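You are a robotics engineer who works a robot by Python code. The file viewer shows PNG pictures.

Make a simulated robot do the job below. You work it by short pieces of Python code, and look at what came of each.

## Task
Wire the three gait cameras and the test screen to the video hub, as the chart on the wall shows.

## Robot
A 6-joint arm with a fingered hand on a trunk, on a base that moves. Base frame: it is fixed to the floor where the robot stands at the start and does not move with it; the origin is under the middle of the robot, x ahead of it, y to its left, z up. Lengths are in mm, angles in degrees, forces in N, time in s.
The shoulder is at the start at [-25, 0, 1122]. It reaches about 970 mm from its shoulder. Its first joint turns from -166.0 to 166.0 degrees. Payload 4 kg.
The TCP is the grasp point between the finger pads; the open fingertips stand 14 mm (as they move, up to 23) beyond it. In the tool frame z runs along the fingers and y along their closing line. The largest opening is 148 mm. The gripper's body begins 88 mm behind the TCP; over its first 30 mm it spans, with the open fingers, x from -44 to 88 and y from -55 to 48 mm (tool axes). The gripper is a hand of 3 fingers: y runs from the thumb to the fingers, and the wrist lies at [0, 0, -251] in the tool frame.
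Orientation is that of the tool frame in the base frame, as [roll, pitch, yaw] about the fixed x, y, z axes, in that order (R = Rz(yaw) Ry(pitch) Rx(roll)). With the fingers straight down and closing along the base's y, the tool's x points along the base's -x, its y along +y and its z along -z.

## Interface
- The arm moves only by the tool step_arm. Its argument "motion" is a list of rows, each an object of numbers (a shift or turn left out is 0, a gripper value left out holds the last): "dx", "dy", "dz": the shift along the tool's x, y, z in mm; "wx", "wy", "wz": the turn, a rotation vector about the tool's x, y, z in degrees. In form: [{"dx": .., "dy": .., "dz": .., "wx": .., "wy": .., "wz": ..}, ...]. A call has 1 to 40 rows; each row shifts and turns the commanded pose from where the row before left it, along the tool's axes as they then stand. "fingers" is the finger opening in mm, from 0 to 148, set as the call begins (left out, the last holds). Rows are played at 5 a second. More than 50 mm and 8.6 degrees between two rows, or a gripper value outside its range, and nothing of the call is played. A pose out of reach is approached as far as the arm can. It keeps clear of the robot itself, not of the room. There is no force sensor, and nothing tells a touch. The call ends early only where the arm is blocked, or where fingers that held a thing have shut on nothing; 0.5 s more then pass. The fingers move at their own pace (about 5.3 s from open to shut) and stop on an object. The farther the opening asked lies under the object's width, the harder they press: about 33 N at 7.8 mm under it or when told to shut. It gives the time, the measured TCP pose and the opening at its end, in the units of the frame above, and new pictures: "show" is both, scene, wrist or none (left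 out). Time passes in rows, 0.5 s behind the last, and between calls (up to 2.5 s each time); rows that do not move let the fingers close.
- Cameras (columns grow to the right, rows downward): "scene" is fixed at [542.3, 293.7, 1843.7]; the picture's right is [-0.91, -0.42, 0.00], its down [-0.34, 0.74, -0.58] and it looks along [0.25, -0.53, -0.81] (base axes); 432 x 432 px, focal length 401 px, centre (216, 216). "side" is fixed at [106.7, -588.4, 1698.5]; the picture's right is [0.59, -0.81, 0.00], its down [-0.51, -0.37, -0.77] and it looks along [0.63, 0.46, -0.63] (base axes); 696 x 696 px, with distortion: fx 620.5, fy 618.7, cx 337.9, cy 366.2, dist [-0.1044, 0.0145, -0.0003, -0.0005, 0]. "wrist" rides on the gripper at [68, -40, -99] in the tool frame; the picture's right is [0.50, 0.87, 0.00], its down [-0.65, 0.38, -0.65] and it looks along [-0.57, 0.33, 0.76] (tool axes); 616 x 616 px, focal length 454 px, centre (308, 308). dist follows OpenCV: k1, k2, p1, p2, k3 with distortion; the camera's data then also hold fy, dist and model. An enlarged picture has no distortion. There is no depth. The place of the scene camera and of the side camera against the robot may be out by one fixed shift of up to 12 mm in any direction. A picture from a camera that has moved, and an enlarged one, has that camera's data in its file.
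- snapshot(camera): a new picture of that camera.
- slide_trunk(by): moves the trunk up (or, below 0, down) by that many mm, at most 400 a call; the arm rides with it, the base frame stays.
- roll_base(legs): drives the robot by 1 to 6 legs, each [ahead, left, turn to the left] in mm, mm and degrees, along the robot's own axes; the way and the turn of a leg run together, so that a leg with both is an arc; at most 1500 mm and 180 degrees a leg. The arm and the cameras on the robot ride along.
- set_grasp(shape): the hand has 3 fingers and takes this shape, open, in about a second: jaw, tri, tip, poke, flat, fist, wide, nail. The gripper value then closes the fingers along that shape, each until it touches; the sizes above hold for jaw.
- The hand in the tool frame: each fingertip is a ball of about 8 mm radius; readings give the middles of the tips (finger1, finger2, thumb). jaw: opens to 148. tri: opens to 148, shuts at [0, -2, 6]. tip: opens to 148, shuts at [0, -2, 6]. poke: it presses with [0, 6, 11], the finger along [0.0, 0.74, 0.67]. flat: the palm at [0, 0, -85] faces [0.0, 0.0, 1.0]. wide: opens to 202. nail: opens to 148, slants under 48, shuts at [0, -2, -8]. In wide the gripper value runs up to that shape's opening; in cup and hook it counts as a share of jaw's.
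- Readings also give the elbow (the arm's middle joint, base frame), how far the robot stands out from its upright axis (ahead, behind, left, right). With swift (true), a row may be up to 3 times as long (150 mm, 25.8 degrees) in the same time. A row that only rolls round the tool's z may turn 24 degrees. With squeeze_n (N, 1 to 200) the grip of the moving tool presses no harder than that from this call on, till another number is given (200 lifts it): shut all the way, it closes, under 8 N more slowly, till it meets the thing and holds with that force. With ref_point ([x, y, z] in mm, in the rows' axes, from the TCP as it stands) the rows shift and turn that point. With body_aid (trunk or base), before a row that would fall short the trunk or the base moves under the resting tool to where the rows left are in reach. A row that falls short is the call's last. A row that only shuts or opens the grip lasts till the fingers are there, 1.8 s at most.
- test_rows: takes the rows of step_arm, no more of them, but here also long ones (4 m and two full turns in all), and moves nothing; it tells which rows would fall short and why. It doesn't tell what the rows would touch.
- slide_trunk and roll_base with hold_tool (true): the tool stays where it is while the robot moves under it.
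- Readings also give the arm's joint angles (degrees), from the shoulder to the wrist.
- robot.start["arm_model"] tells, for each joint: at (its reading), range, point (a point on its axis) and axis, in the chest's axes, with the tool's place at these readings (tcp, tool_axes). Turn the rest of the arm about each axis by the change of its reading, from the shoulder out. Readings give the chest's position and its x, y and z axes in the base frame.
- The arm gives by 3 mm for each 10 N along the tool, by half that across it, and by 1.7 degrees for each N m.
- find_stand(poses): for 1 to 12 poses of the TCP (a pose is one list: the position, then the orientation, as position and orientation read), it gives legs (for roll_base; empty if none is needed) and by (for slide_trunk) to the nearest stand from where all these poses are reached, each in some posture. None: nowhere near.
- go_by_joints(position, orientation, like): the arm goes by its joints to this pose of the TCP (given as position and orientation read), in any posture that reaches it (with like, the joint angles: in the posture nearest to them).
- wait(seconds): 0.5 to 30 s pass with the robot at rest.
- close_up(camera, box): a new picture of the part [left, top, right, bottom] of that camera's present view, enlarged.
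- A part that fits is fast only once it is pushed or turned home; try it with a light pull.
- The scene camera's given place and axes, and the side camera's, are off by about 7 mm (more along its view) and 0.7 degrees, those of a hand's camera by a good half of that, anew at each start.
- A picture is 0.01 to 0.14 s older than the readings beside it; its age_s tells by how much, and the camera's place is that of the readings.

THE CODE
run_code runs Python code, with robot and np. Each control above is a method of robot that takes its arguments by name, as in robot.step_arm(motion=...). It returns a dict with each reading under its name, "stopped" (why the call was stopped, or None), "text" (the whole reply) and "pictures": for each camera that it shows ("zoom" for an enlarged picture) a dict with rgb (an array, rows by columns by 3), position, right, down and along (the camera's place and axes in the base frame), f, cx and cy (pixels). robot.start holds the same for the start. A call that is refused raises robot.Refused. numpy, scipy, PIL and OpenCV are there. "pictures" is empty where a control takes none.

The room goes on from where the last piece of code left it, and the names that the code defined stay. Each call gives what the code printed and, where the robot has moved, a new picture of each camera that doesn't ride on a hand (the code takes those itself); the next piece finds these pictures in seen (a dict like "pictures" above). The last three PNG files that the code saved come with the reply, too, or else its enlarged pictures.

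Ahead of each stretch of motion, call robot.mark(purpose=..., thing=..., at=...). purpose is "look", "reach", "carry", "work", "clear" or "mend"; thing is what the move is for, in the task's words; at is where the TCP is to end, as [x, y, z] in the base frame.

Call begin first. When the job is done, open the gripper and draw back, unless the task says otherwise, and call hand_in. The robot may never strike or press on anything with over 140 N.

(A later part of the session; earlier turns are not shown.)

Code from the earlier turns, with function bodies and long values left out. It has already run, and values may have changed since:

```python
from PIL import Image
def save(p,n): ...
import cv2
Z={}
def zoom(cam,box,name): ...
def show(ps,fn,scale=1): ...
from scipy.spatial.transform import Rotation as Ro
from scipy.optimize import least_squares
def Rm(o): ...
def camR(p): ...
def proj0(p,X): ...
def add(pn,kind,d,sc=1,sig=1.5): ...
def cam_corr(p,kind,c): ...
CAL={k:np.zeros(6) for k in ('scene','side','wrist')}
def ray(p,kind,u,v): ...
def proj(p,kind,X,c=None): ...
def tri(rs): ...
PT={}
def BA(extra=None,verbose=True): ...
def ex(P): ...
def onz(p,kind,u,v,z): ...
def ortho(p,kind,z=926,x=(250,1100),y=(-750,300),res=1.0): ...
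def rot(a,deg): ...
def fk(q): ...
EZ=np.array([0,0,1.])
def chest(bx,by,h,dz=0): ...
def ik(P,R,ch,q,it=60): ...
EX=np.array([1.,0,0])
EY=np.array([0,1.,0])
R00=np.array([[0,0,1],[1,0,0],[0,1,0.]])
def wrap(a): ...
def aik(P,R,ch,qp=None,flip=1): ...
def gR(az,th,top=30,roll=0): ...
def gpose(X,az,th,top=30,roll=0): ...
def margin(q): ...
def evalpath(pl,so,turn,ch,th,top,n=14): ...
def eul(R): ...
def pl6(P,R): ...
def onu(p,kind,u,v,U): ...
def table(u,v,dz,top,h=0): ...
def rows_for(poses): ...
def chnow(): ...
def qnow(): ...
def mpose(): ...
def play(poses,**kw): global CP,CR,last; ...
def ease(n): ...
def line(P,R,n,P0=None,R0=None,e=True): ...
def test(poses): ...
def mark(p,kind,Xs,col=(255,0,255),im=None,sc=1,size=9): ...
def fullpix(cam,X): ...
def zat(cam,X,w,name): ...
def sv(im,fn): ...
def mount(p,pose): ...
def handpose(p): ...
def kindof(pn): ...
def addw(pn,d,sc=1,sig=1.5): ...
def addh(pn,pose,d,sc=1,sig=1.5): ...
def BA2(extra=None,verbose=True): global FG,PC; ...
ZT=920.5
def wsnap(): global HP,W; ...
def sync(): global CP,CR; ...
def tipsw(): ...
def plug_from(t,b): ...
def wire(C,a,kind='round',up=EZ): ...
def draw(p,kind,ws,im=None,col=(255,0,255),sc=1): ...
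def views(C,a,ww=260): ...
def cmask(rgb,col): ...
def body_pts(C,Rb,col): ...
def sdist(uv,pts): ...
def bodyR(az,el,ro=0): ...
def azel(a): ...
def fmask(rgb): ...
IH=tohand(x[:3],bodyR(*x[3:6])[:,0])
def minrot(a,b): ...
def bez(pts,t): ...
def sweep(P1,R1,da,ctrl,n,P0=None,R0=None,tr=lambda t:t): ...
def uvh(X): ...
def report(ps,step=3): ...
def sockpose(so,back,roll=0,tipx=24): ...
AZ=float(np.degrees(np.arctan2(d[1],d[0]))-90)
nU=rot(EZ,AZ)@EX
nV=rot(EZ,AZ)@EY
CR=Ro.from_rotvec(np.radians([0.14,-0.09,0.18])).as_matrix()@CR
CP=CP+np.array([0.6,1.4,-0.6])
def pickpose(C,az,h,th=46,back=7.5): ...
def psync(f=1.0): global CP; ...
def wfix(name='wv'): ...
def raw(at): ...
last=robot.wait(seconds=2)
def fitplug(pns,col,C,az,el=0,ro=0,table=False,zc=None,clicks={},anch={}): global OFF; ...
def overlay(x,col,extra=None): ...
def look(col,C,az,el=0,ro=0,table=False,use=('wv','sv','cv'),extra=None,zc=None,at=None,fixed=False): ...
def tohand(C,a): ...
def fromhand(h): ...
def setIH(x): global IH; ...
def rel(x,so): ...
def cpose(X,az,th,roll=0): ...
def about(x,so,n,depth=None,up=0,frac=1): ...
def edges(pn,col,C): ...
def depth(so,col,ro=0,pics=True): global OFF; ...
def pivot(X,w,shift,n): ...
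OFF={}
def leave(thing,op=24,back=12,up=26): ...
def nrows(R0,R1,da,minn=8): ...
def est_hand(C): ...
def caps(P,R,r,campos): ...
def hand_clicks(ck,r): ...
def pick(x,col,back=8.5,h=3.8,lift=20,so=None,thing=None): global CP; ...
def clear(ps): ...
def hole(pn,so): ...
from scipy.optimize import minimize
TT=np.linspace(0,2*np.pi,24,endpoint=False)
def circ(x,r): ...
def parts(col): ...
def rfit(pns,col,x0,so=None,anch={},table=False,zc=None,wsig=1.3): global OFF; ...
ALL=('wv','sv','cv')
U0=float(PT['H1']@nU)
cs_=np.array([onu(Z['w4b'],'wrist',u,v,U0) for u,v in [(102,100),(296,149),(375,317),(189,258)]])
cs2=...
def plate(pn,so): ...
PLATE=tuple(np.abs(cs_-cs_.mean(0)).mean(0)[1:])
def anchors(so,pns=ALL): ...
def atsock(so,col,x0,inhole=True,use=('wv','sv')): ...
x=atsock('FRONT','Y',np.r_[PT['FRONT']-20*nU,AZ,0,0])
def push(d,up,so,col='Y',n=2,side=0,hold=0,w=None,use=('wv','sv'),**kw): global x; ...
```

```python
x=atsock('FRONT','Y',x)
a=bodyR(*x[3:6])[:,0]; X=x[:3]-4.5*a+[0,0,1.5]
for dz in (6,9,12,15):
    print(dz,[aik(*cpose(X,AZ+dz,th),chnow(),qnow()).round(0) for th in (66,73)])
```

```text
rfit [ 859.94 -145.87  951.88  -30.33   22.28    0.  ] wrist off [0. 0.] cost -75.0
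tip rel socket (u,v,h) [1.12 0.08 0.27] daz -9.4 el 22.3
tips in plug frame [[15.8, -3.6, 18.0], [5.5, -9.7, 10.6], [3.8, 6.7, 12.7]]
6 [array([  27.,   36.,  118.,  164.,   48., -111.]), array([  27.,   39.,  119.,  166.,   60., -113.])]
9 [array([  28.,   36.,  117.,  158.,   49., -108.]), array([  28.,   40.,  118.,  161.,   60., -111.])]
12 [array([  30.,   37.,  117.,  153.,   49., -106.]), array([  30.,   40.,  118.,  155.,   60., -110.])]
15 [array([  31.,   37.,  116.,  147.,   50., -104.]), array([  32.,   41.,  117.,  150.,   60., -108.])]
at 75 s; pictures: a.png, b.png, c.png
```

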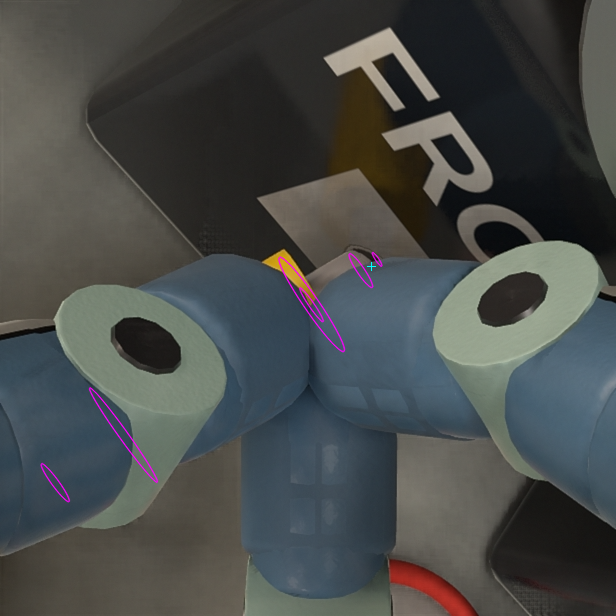

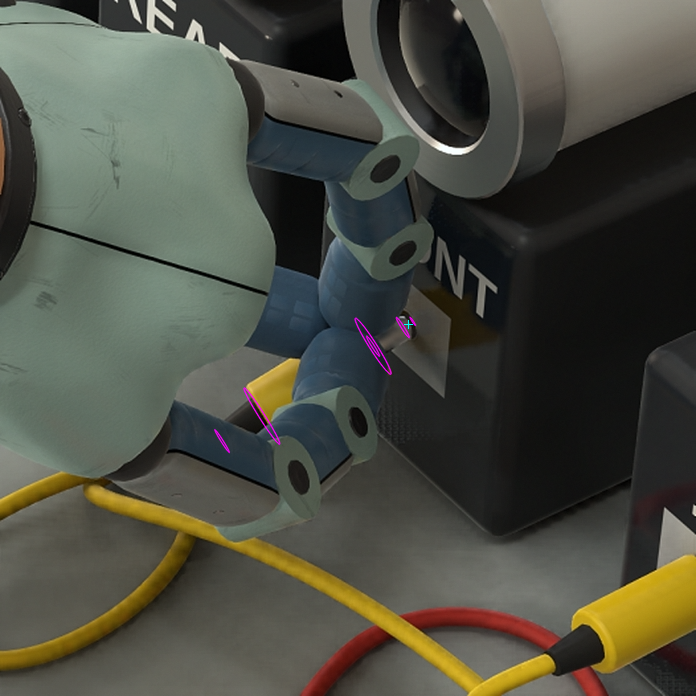

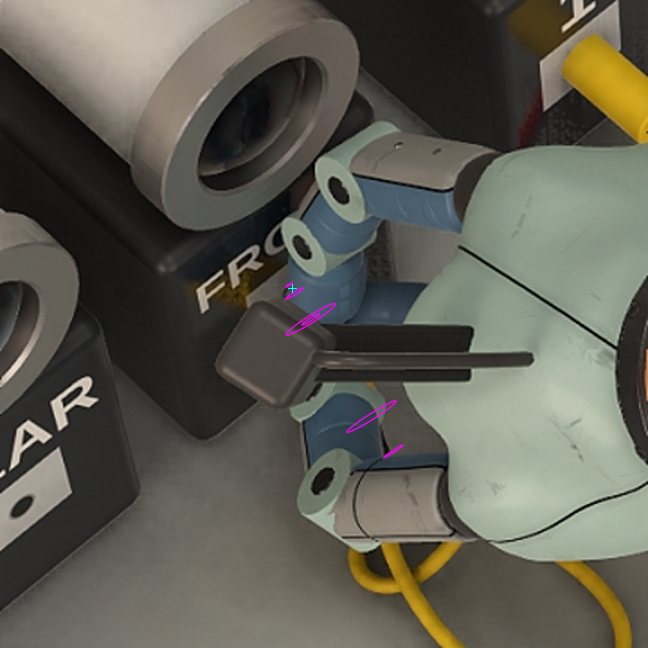

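```python
X=x[:3]-2.0*a+[0,0,1.5]; X0=CP+6*CR[:,2]
P1,R1=cpose(X0-7*nU+[0,0,2]+2.5*nV,AZ+9,58); P2,R2=cpose(X,AZ+9,71)
robot.mark(purpose='mend',thing='yellow lead plug at FRONT camera',at=[float(v) for v in P2])
ps=line(P1,R1,4,e=False); ps+=line(P2,R2,4,P1,R1); report(ps,3)
if test(ps):
    play(ps,fingers=29,squeeze_n=5); wsnap(); x=atsock('FRONT','Y',x,use=ALL)
```

```text
0 tcp [852. 168.  51.] wrist [656. 141. 205.] [ 27.  30. 111. 145.  24. -83.] 
3 tcp [847. 169.  52.] wrist [637. 136. 185.] [  28.   31.  115.  151.   34. -101.] 
6 tcp [848. 170.  38.] wrist [617. 133. 130.] [  28.   37.  118.  159.   52. -109.] 
7 tcp [848. 170.  34.] wrist [614. 133. 116.] [  28.   39.  118.  160.   56. -110.] 
max joint step 8.0 max row 5.2 4.0
every row is in reach
fingertips at the last pose, as now bent (base frame): [[859.0, -145.0, 960.0], [854.0, -151.0, 950.0], [857.0, -137.0, 949.0]]
t 77.2 stopped None pos [ 851.9 -142.9  953.2] err [-0.9  0.9 -1.4] [-0.11  0.13 -0.06] gap 30.0 
 tips [[19.4, 11.5, 6.6], [-20.2, 12.1, 5.3], [0.2, -21.9, 5.5]] q [  28.4   38.7  117.9  160.2   56.3 -110.7] chest [215.6, 112.4, 1125.3]
cam-derived err [-1.45  0.07 -0.76] [-0.23  0.11 -0.26]
rfit [ 855.38 -139.3   930.47  -35.99   44.32    0.  ] wrist off [0. 0.] cost -421.0
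tip rel socket (u,v,h) [-10.8    3.77 -13.47] daz -15.1 el 44.3
tips in plug frame [[39.6, 0.2, 21.9], [15.3, -23.4, 1.2], [4.4, 13.0, 12.7]]
at 77 s; pictures: scene, side, a.png, b.png, c.png
```

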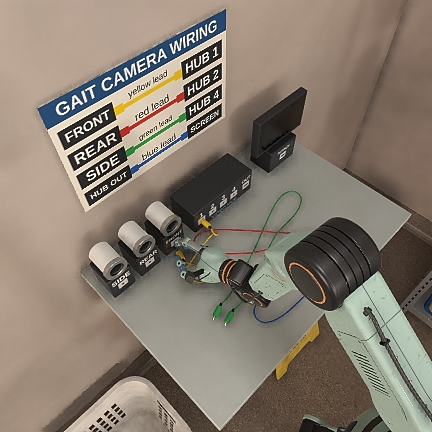

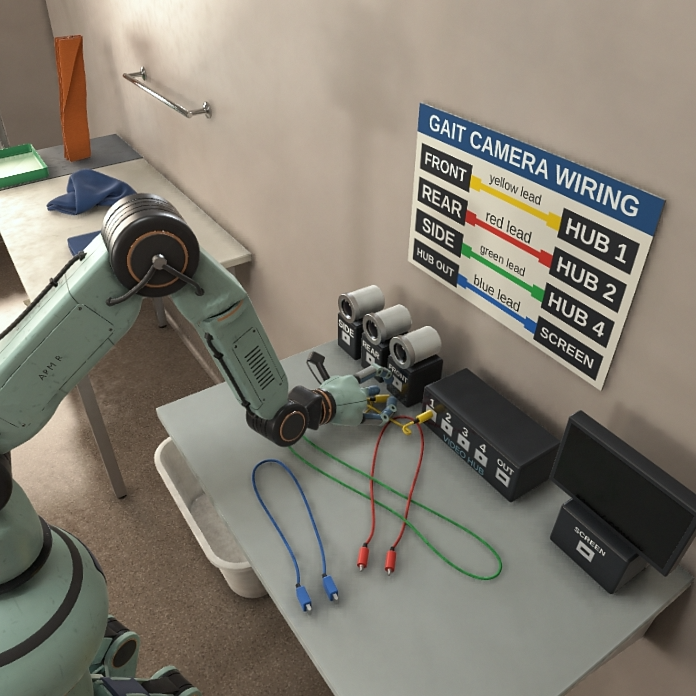

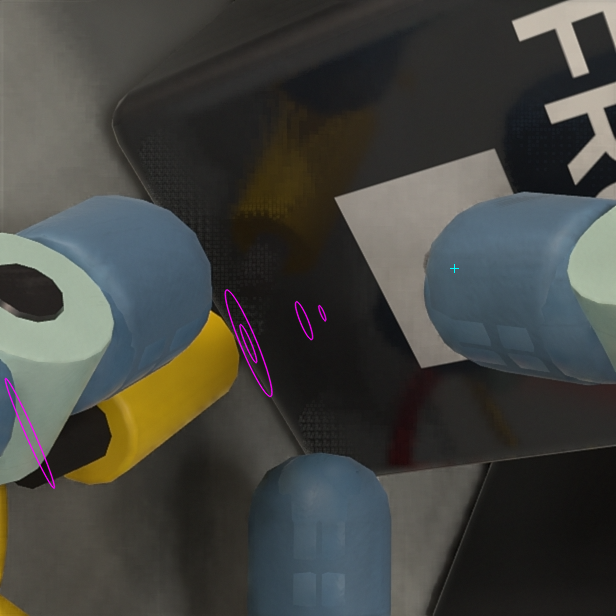

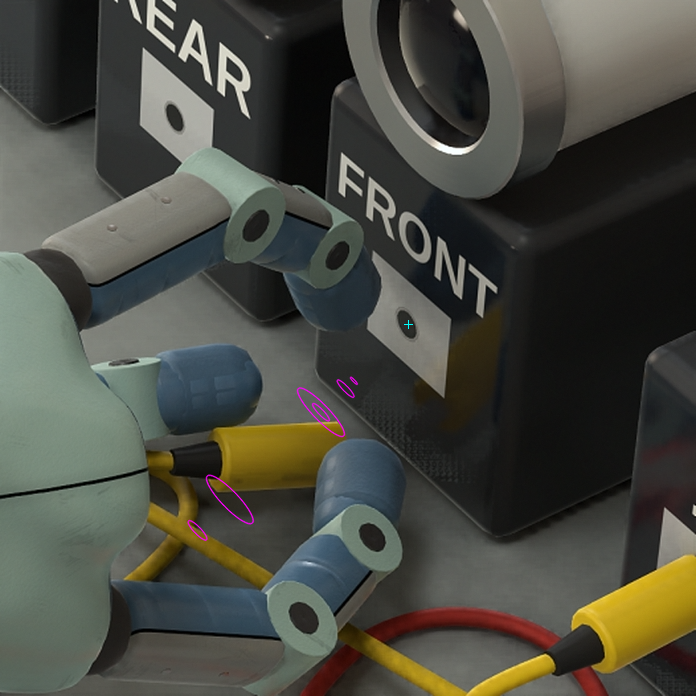

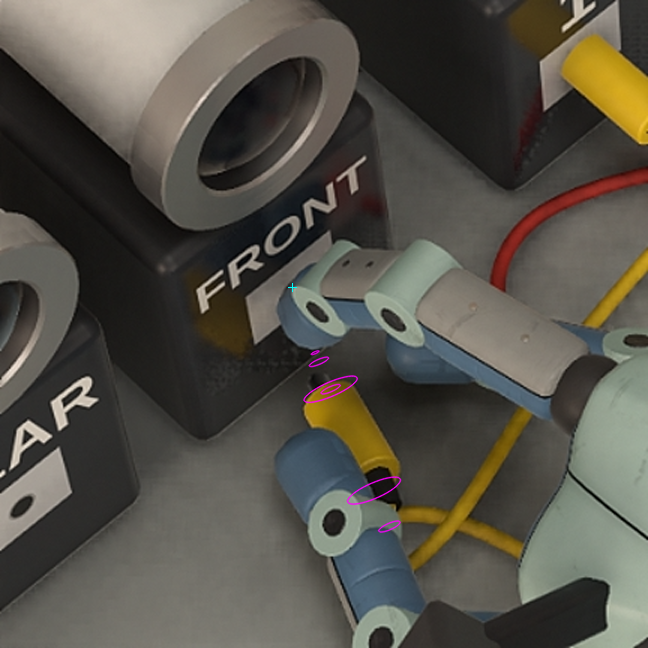

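```python
C,e=tri([ray(Z['sv'],'side',282,455),ray(Z['cv'],'scene',352/1.5,435/1.5)]); Tl,e2=tri([ray(Z['sv'],'side',171,463),ray(Z['cv'],'scene',392/1.5,510/1.5)]); print(uvh(C),e,uvh(Tl),e2,azel((C-Tl)/np.linalg.norm(C-Tl)))
zat('wrist',C,300,'wv'); zat('side',C,80,'sv'); zat('scene',C,60,'cv')
x=rfit(ALL,'Y',np.r_[C,azel((C-Tl)/np.linalg.norm(C-Tl)),0],anch=anchors('FRONT',('wv',))); overlay(x,'Y'); print(uvh(x[:3]))
```

```text
[850.26093989 173.86791761   9.85443116] [0.11, 0.11] [826.46163464 181.94690693  12.98728641] [0.27, 0.27] (-39.636384927606784, -7.105278825655044)
rfit [ 855.71 -139.62  929.83  -38.24   -8.56    0.  ] wrist off [0. 0.] cost -770.7
tips in plug frame [[5.9, 0.7, 45.3], [8.6, -22.9, 13.6], [-8.5, 12.8, 11.6]]
[849.2588542  174.62243777   9.3295097 ]
at 77 s; pictures: a.png, b.png, c.png
```

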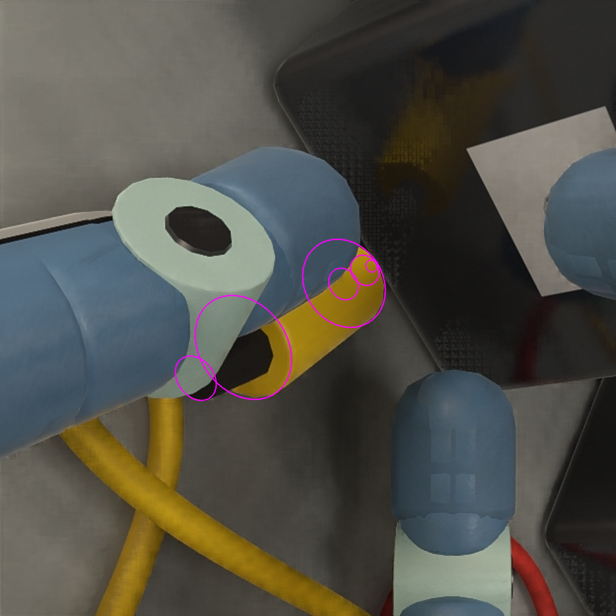

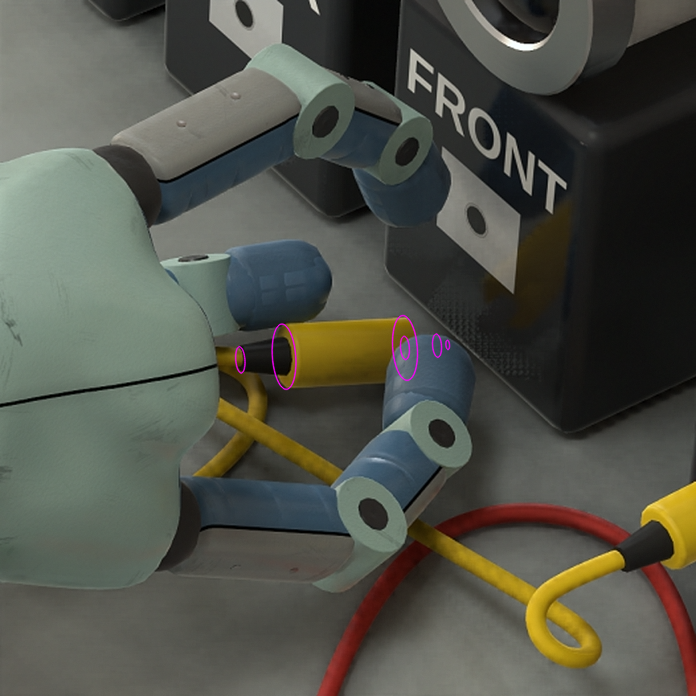

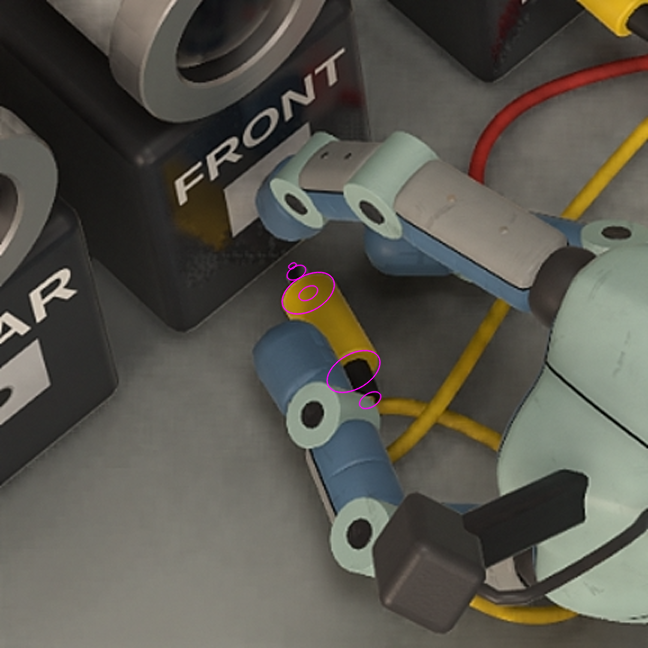

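```python
def wsweep(P1,R1,ctrl,n,flip=-1,P0=None,R0=None,q0=None,tr=lambda t:t,t4=None):
    ch=chnow(); P0=CP if P0 is None else P0; R0=CR if R0 is None else R0
    qa=aik(P0,R0,ch,qnow() if q0 is None else q0); qb=aik(P1,R1,ch,flip=flip); out=[]; q=qa.copy()
    for t in np.clip(ease(n),0,1):
        P=bez([P0]+ctrl+[P1],t); Pc=ch[1].T@(P-ch[0]); s_=tr(t); q[3:]=qa[3:]+(qb-qa)[3:]*s_
        if t4 is not None: d=(qb-qa)[3]*(t4(s_)-s_); q[3]+=d; q[5]-=d
        def F(q3):
            Ra=rot(EZ,-q3[0]); Rf=Ra@rot(EY,q3[1]+q3[2]-90); R=Rf@rot(EX,q[3])@rot(EY,q[4])@rot(EX,q[5])@R00
            return np.array([30,0,0.])+Ra@rot(EY,q3[1])@[38,0,374.4]+Rf@[345.6,0,38]+250.6*R[:,2],R
        q[:3]=least_squares(lambda k:F(k)[0]-Pc,q[:3]).x; out.append((P,ch[1]@F(q[:3])[1]))
    out[-1]=(P1,R1); return out
def maxrot(ps): return max(np.linalg.norm([r['wx'],r['wy'],r['wz']]) for r in rows_for(ps))
def auto(f,n0=6):
    n=n0
    while True:
        ps=f(n); m=maxrot(ps)
        if m<8.4: return ps
        n=max(n+1,int(n*m/8.4))
Y2x=x.copy(); a=bodyR(*x[3:6])[:,0]; Xp=x[:3]-8.5*a; Xp[2]=ZT+26
P,R=gpose(Xp,x[3],48); print(aik(P,R,chnow(),flip=-1))
ps=auto(lambda n:wsweep(P,R,[CP-25*nU+[0,0,20],P-20*nU+[0,0,20]],n),12); report(ps,1); clear(ps); test(ps)
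print([tuple(np.round(azel(R_[:,2]))) for _,R_ in ps])
```

```text
[ 16.25320944  30.08856704 109.7074574   50.17777391 -19.34128392  28.30538683]
0 tcp [844. 170.  37.] wrist [616. 123. 130.] [  30.   37.  118.  154.   52. -103.] 
1 tcp [840. 170.  41.] wrist [621. 113. 149.] [ 31.  35. 117. 147.  47. -94.] 
2 tcp [836. 170.  44.] wrist [629. 106. 171.] [ 32.  33. 115. 138.  41. -82.] 
3 tcp [832. 171.  47.] wrist [640. 105. 194.] [ 32.  31. 113. 127.  34. -69.] 
4 tcp [830. 172.  49.] wrist [652. 113. 216.] [ 31.  29. 111. 116.  26. -55.] 
5 tcp [828. 173.  50.] wrist [663. 130. 234.] [ 29.  27. 109. 105.  18. -41.] 
6 tcp [829. 174.  50.] wrist [671. 153. 244.] [ 26.  27. 108.  94.  11. -27.] 
7 tcp [830. 175.  48.] wrist [675. 178. 245.] [ 23.  27. 107.  83.   3. -13.] 
8 tcp [833. 176.  46.] wrist [674. 200. 239.] [ 20.  27. 108.  72.  -4.   0.] 
9 tcp [836. 176.  43.] wrist [672. 217. 228.] [ 18.  28. 108.  63. -10.  12.] 
10 tcp [839. 177.  39.] wrist [668. 227. 215.] [ 17.  29. 109.  56. -15.  21.] 
11 tcp [842. 177.  36.] wrist [664. 232. 204.] [ 16.  30. 110.  50. -19.  28.] 
max joint step 14.4 max row 5.5 6.5
clearance (8, 11, (31, 17, -10)) body (37, 11, (72, -42, -104))
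every row is in reach
fingertips at the last pose, as now bent (base frame): [[865.0, -148.0, 969.0], [835.0, -150.0, 944.0], [859.0, -119.0, 945.0]]
[(np.float64(-9.0), np.float64(-22.0)), (np.float64(-6.0), np.float64(-26.0)), (np.float64(-4.0), np.float64(-30.0)), (np.float64(-2.0), np.float64(-36.0)), (np.float64(-3.0), np.float64(-42.0)), (np.float64(-6.0), np.float64(-47.0)), (np.float64(-13.0), np.float64(-51.0)), (np.float64(-22.0), np.float64(-52.0)), (np.float64(-29.0), np.float64(-50.0)), (np.float64(-35.0), np.float64(-48.0)), (np.float64(-37.0), np.float64(-45.0)), (np.float64(-38.0), np.float64(-42.0))]
at 77 s; pictures: scene, side
```

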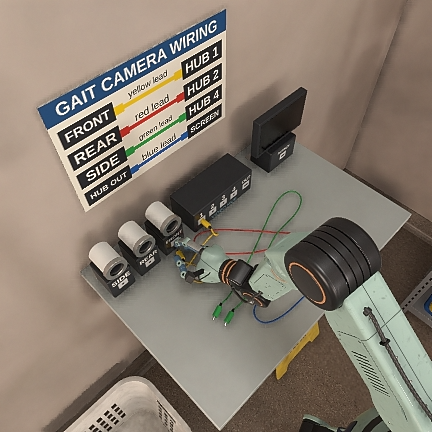

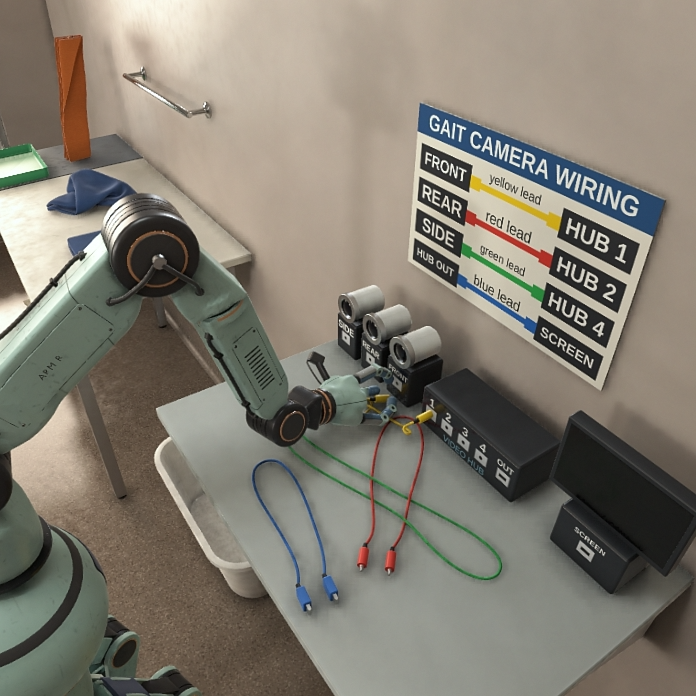

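```python
robot.mark(purpose='mend',thing='yellow lead plug under FRONT camera',at=[float(v) for v in P-[0,0,19]])
ps=wsweep(P,R,[CP-25*nU+[0,0,20],P-20*nU+[0,0,20]],14)
play(ps,fingers=23); wsnap()
def seeplug(col,x0,so=None,use=ALL,table=False,zc=None):
    raw(x0[:3]); x=rfit(use,col,x0,anch=anchors(so,('wv',)) if so else {},table=table,zc=zc); overlay(x,col); return x
x=seeplug('Y',Y2x)
```

```text
t 80.7 stopped None pos [ 850.  -136.2  955.8] err [-0.1 -1.  -1. ] [-0.2   0.05 -0.21] gap 22.7 
 tips [[16.2, 10.4, 6.1], [-17.1, 9.4, 6.0], [0.3, -19.2, 6.2]] q [ 16.2  30.3 109.5  50.6 -19.6  28. ] chest [215.6, 112.5, 1125.3]
cam-derived err [-0.55 -1.49 -0.25] [-0.17 -0.08 -0.26]
rfit [ 858.66 -137.76  929.99  -38.09  -10.85    0.  ] wrist off [0.5 0.8] cost -466.5
tips in plug frame [[1.9, -4.2, 38.1], [-13.4, -20.0, 13.0], [-12.7, 13.5, 13.6]]
at 81 s; pictures: scene, side, a.png, b.png, c.png
```

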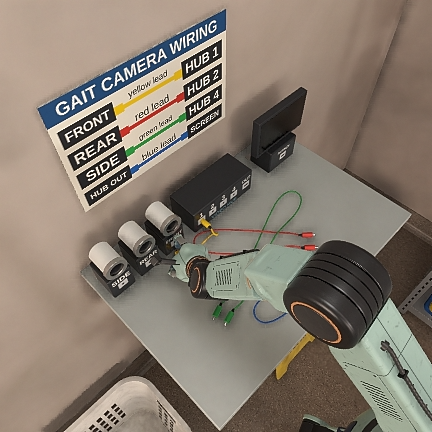

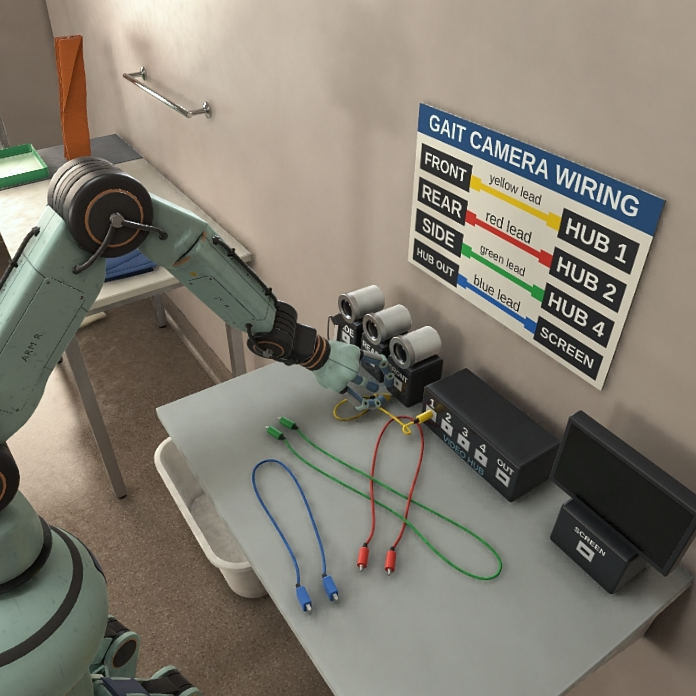

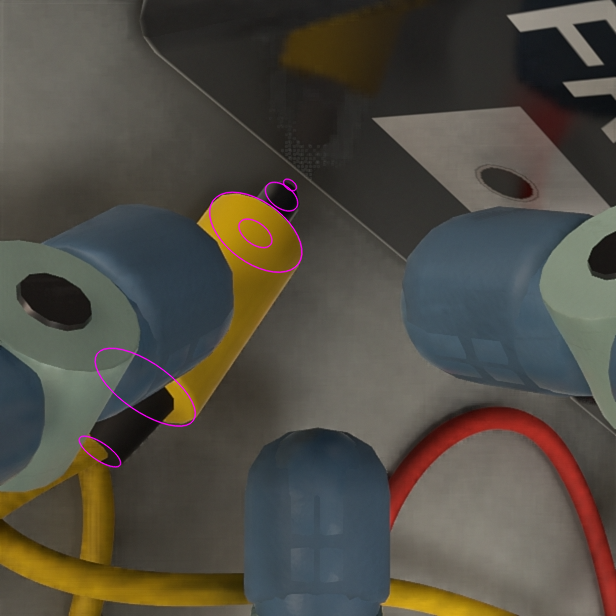

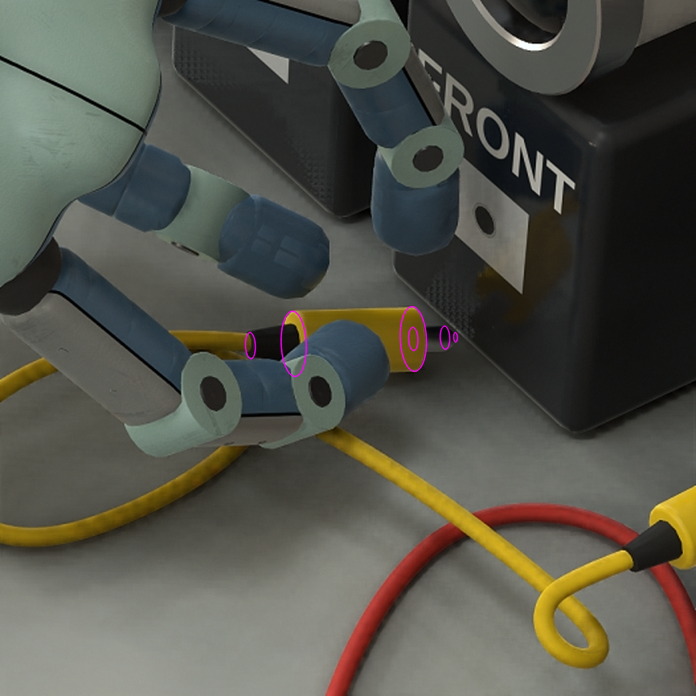

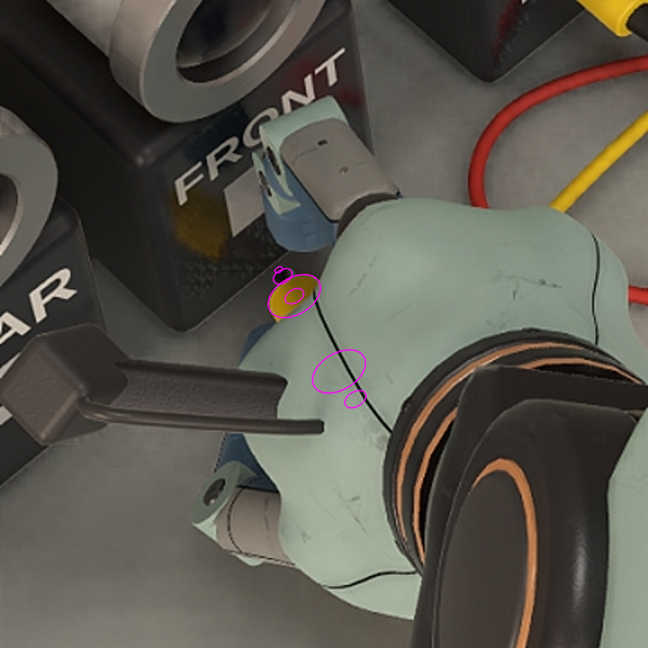

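```python
CP=est_hand(x[:3]); a=bodyR(*x[3:6])[:,0]; Xp=x[:3]-8*a; Xp[2]=ZT+7.2
P,R=gpose(Xp,x[3],48)
ps=line(P+[0,0,12],R,2,e=False); ps+=line(P,R,3,*ps[-1])
play(ps); wsnap(); x=seeplug('Y',x,use=('wv','sv'),so='FRONT')
```

```text
t 82.1 stopped None pos [ 854.3 -132.5  939.1] err [0.9 1.2 1.1] [-0.19 -0.15  0.03] gap 22.7 
 tips [[16.2, 10.4, 6.1], [-15.7, 9.9, 5.3], [-0.1, -18.4, 5.1]] q [ 15.9  32.5 109.3  46.1 -20.9  32.6] chest [215.3, 112.6, 1125.3]
cam-derived err [ 0.15 -0.68  1.46] [-0.18 -0.24  0.08]
rfit [ 858.37 -137.26  929.39  -37.58   -8.34    0.  ] wrist off [0. 0.] cost -744.7
tips in plug frame [[8.4, -1.2, 20.3], [-7.8, -16.6, -2.5], [-8.0, 15.7, -2.9]]
at 82 s; pictures: scene, side, a.png, b.png, c.png
```

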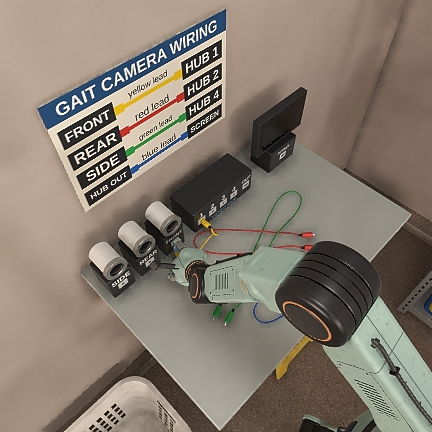

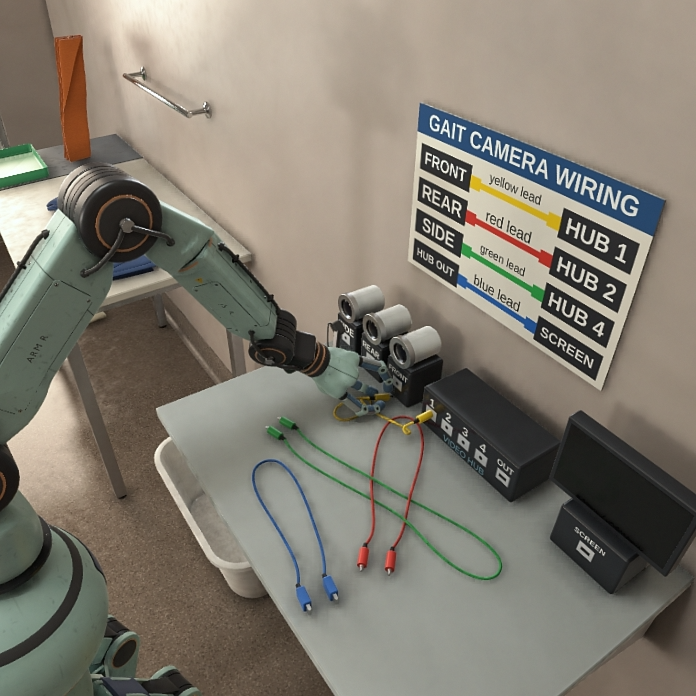

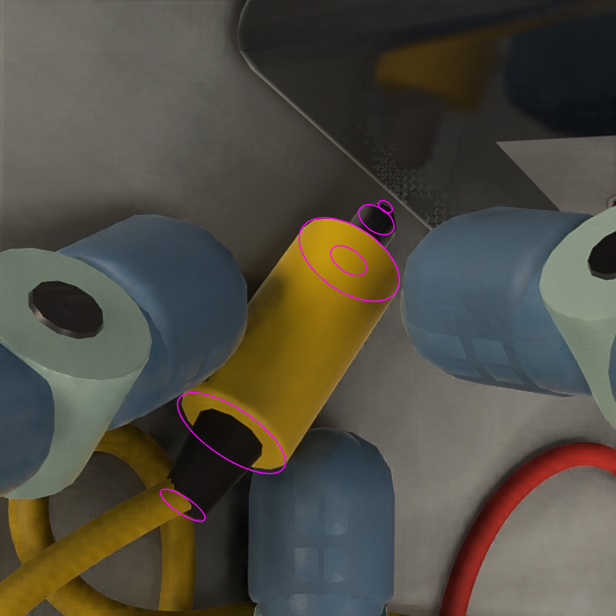

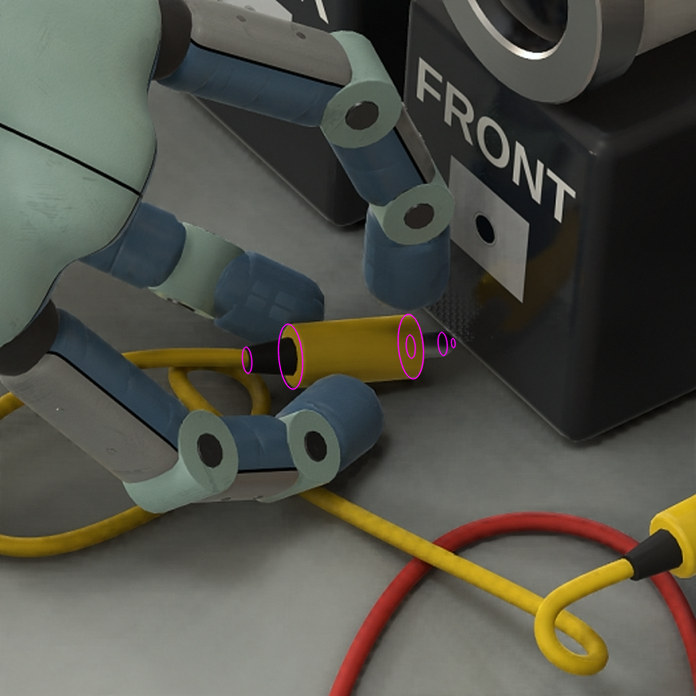

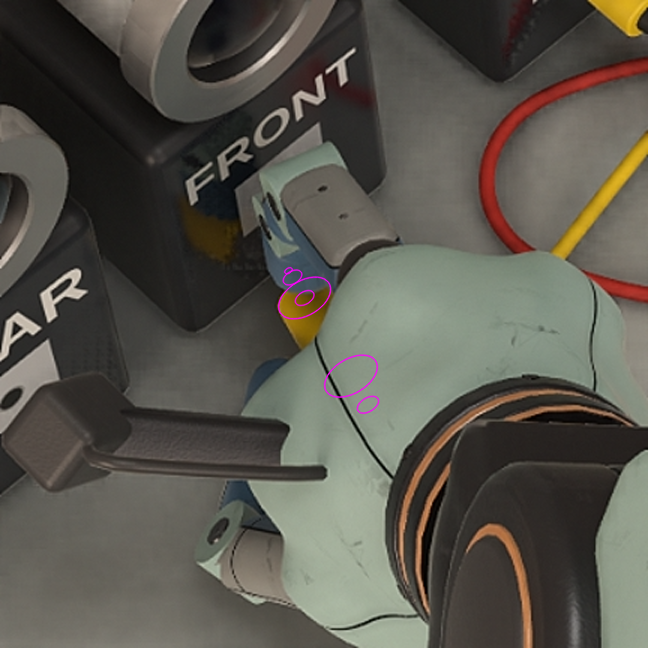

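```python
def tips_rel(x):
    Ph=est_hand(x[:3]); T=Ph+np.array(last['fingertips'])@CR.T; r=((T-x[:3])@bodyR(*x[3:6])); print('tips (visual hand pose)',r.round(1).tolist()); return r
tips_rel(x); wa=Z['wv']
play([(CP+[0,0,-1.2],CR)]*2,fingers=14,squeeze_n=3); wsnap(); x=seeplug('Y',x,use=('wv','sv'),so='FRONT'); tips_rel(x)
show([wa,np.array(Image.open('a.png'))],'a.png')
```

```text
tips (visual hand pose) [[7.7, -1.8, 21.2], [-8.6, -17.1, -1.5], [-8.8, 15.2, -1.9]]
t 82.6 stopped None pos [ 854.  -132.4  937.2] err [0.6 1.3 0.4] [-0.11 -0.25  0.1 ] gap 20.4 
 tips [[11.6, 7.0, 3.7], [-12.7, 9.0, 5.3], [0.3, -15.2, 4.3]] q [ 16.   32.7 109.2  45.8 -20.9  32.9] chest [215.4, 112.7, 1125.3]
cam-derived err [-0.67  0.57  0.22] [-0.15 -0.11  0.07]
rfit [ 858.08 -138.23  929.41  -38.17   -8.28    0.  ] wrist off [0. 0.] cost -601.4
tips in plug frame [[3.1, 0.5, 15.6], [-6.6, -13.4, -1.9], [-8.0, 14.0, -2.1]]
tips (visual hand pose) [[2.8, 0.2, 16.4], [-7.0, -13.7, -1.2], [-8.4, 13.7, -1.4]]
at 83 s; pictures: scene, side, b.png, c.png, a.png
```

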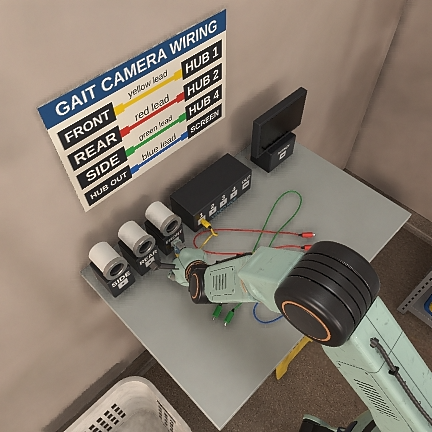

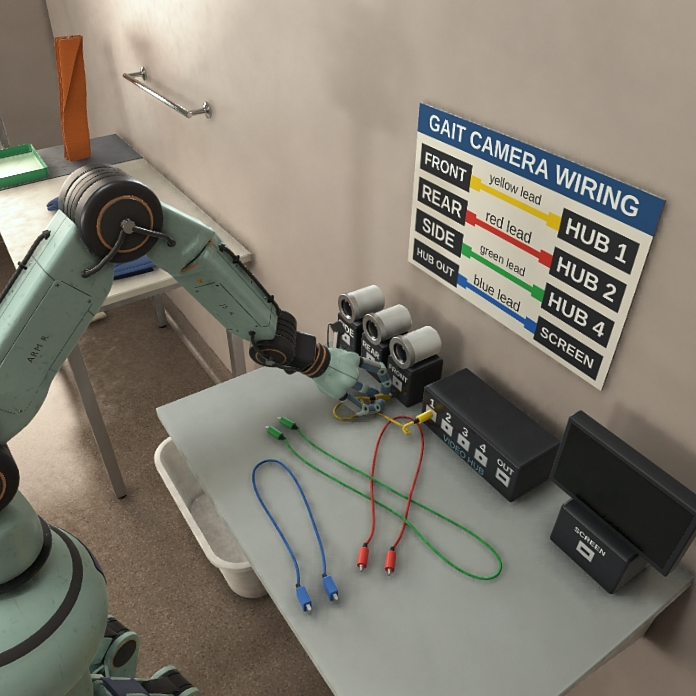

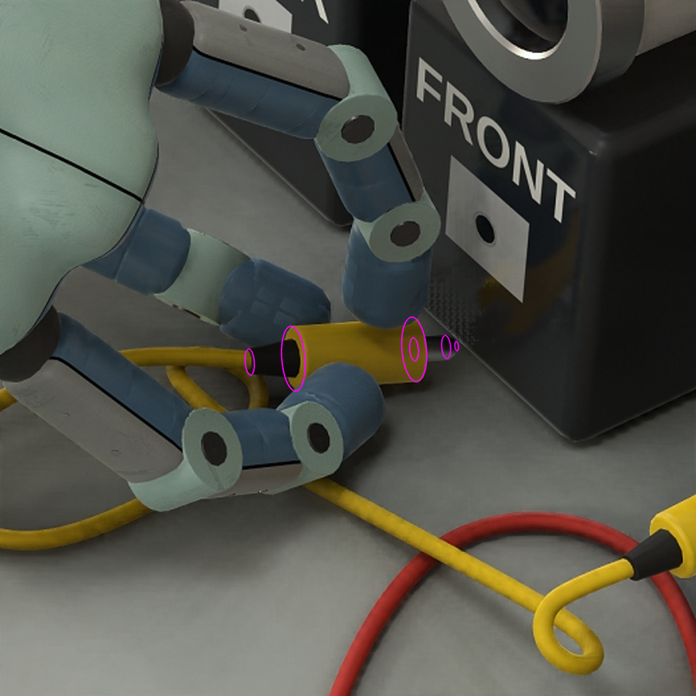

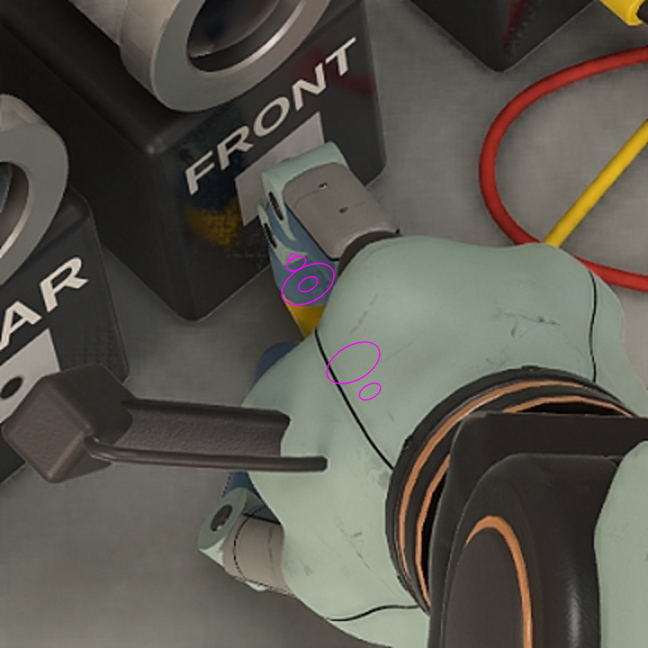

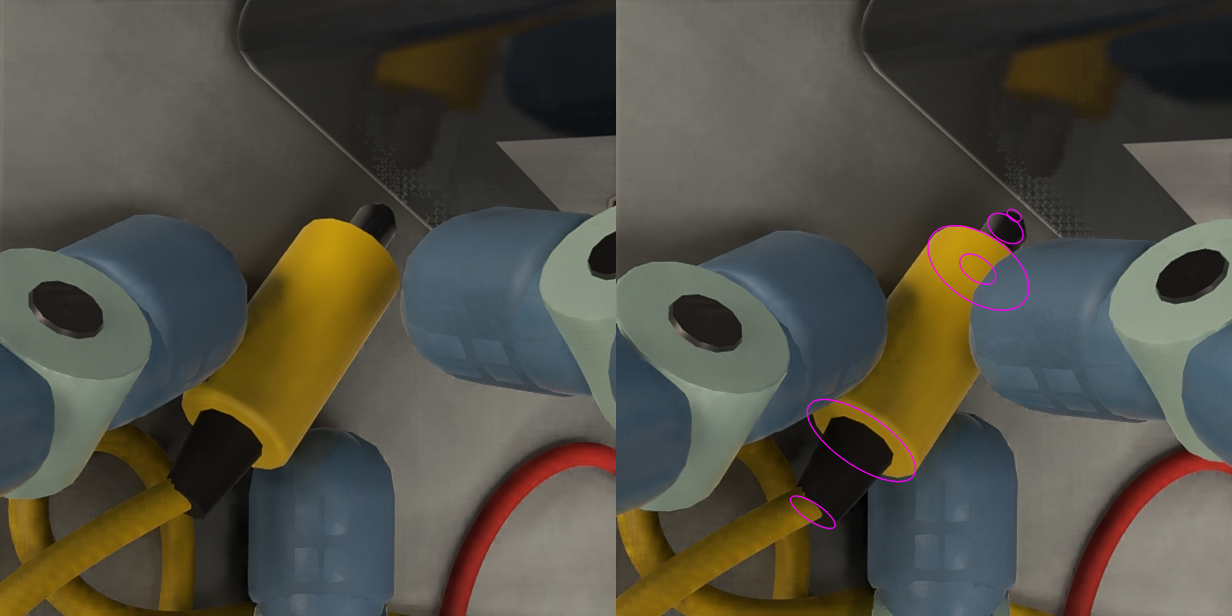

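```python
setIH(x)
robot.mark(purpose='carry',thing='yellow lead plug to FRONT camera',at=[float(v) for v in sockpose('FRONT',4)[0]])
P,R,_=sockpose('FRONT',4)
ps=[(CP,CR)]+sweep(P,R,0,[CP+[0,0,15]-3*nU,P-8*nU],7)
play(ps,fingers=10,squeeze_n=6); wsnap(); C2,a2=fromhand(IH); x=atsock('FRONT','Y',np.r_[C2,azel(a2),0],inhole=False); tips_rel(x)
```

```text
IH [-1.4  0.   9.8] [0.48  0.279 0.832]
t 84.7 stopped None pos [ 844.9 -143.4  967.6] err [-0.3  0.   0.5] [-0.04  0.17 -0.29] gap 13.7 
 tips [[8.1, 4.7, 4.1], [-11.7, 9.2, 6.4], [-0.8, -15.3, 6.5]] q [ 24.2  29.7 116.4  -8.6 -29.7  68.4] chest [215.7, 112.4, 1125.3]
cam-derived err [-0.33  0.46  0.02] [ 0.04  0.21 -0.32]
rfit [ 853.14 -147.03  960.06  -21.3    -1.26    0.  ] wrist off [0. 0.] cost -480.2
tip rel socket (u,v,h) [-2.73  0.05 -1.18] daz -0.4 el -1.3
tips in plug frame [[-0.4, 0.5, 12.6], [-6.3, -13.4, -1.2], [-8.0, 13.3, -3.7]]
tips (visual hand pose) [[-0.7, 0.2, 13.0], [-6.7, -13.6, -0.8], [-8.3, 13.0, -3.3]]
at 85 s; pictures: scene, side, a.png, b.png, c.png
```

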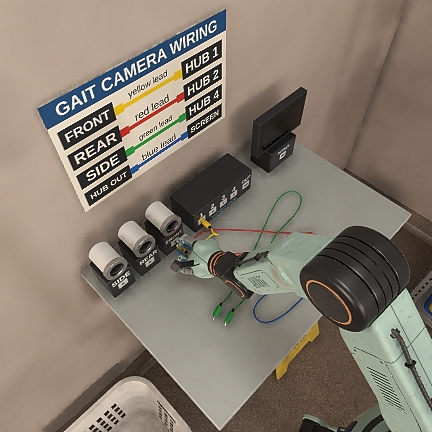

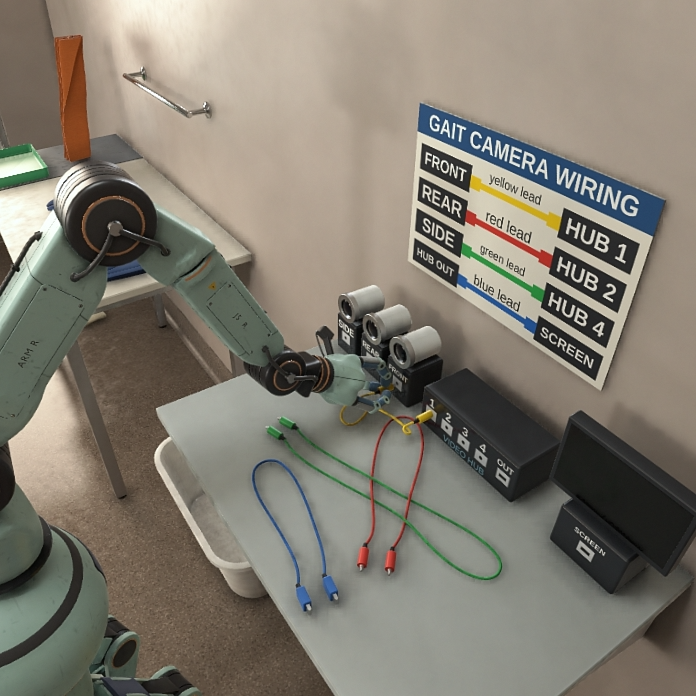

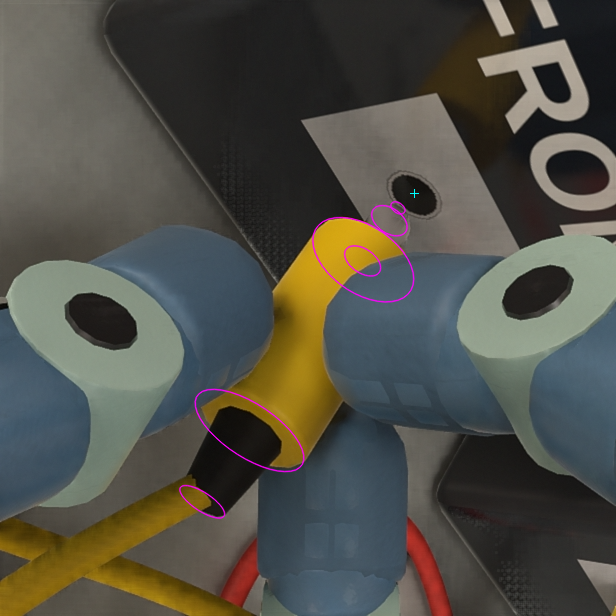

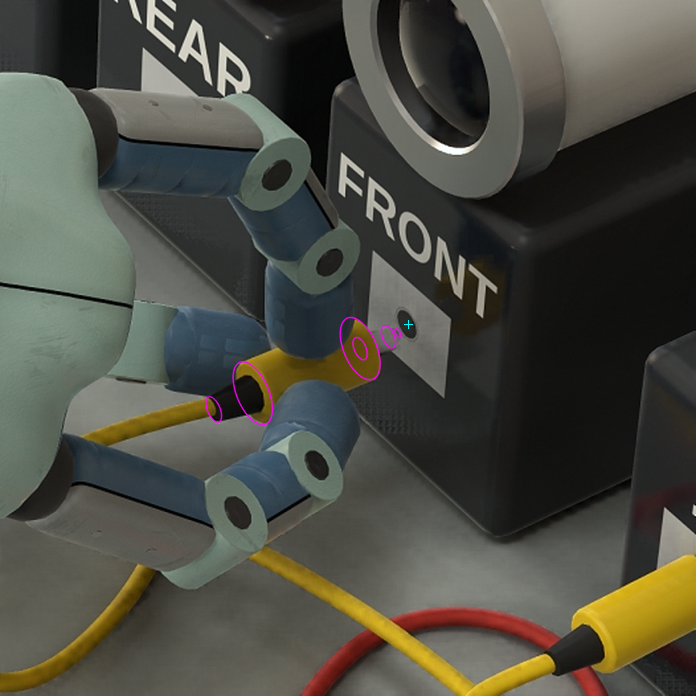

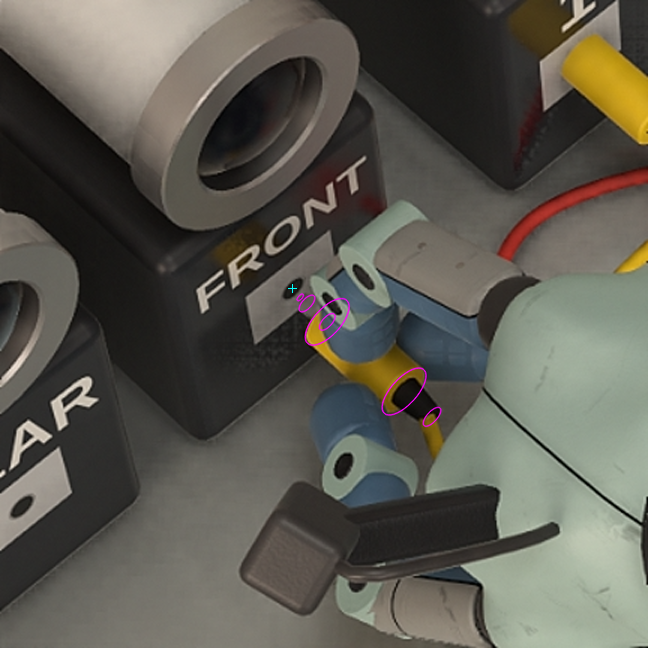

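```python
setIH(x)
robot.mark(purpose='work',thing='yellow lead plug into FRONT camera',at=[float(v) for v in CP+13*nU])
def pivot2(P0,R0,X,w,shift,n):
    out=[]
    for t in ease(n):
        Qt=Ro.from_rotvec(np.radians(w)*t).as_matrix(); out.append((X+np.array(shift)*t+Qt@(P0-X),Qt@R0))
    return out
def enter(x,so,th=77,d=3.5,feed=1.0):
    ps=about(x,so,2,depth=-1.0); ps+=line(ps[-1][0]+(d+1)*nU,ps[-1][1],2,*ps[-1],e=False)
    P0,R0=ps[-1]; T=np.array(last['fingertips']); X=P0+R0@T[1:].mean(0); dth=th-(90+azel(R0[:,2])[1])
    if dth>2: ps+=pivot2(P0,R0,X,-dth*nV,feed*nU,max(2,int(np.ceil(dth/4.5))))
    return ps
ps=enter(x,'FRONT'); report(ps,4); wa=Z['wv']
play(ps,squeeze_n=8); wsnap(); x=atsock('FRONT','Y',np.r_[PT['FRONT']-21.5*nU,AZ,0,0],use=ALL); tips_rel(x)
show([wa,np.array(Image.open('a.png'))],'a.png')
```

```text
IH [-1.1 -0.1 11.2] [0.46  0.276 0.844]
0 tcp [842. 167.  47.] wrist [631. 166. 184.] [ 24.  30. 117.  -9. -31.  69.] 
4 tcp [846. 167.  47.] wrist [628. 165. 171.] [ 24.  31. 117.  -8. -37.  67.] 
8 tcp [845. 167.  46.] wrist [600. 165. 102.] [ 24.  39. 121.  -5. -64.  64.] 
max joint step 8.2 max row 2.2 4.8
t 87.0 stopped None pos [ 848.2 -144.8  967. ] err [-0.6  0.4  0.5] [-0.08  0.32 -0.21] gap 14.0 
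 tips [[6.7, 4.2, 3.0], [-11.0, 7.9, 5.3], [-0.1, -13.7, 5.3]] q [ 24.1  39.2 120.5  -4.2 -63.8  63.9] chest [215.5, 112.6, 1125.3]
cam-derived err [-0.54  0.59  1.18] [ 0.03  0.32 -0.31]
rfit [ 858.03 -148.68  961.16  -21.06   -0.33    0.  ] wrist off [0. 0.] cost -596.8
tip rel socket (u,v,h) [2.43 0.35 0.31] daz -0.2 el -0.3
tips in plug frame [[-5.2, -0.2, 12.3], [-5.8, -12.3, -1.3], [-6.3, 11.8, -2.7]]
tips (visual hand pose) [[-5.6, -0.7, 13.6], [-6.2, -12.8, 0.0], [-6.7, 11.4, -1.4]]
at 87 s; pictures: scene, side, b.png, c.png, a.png
```

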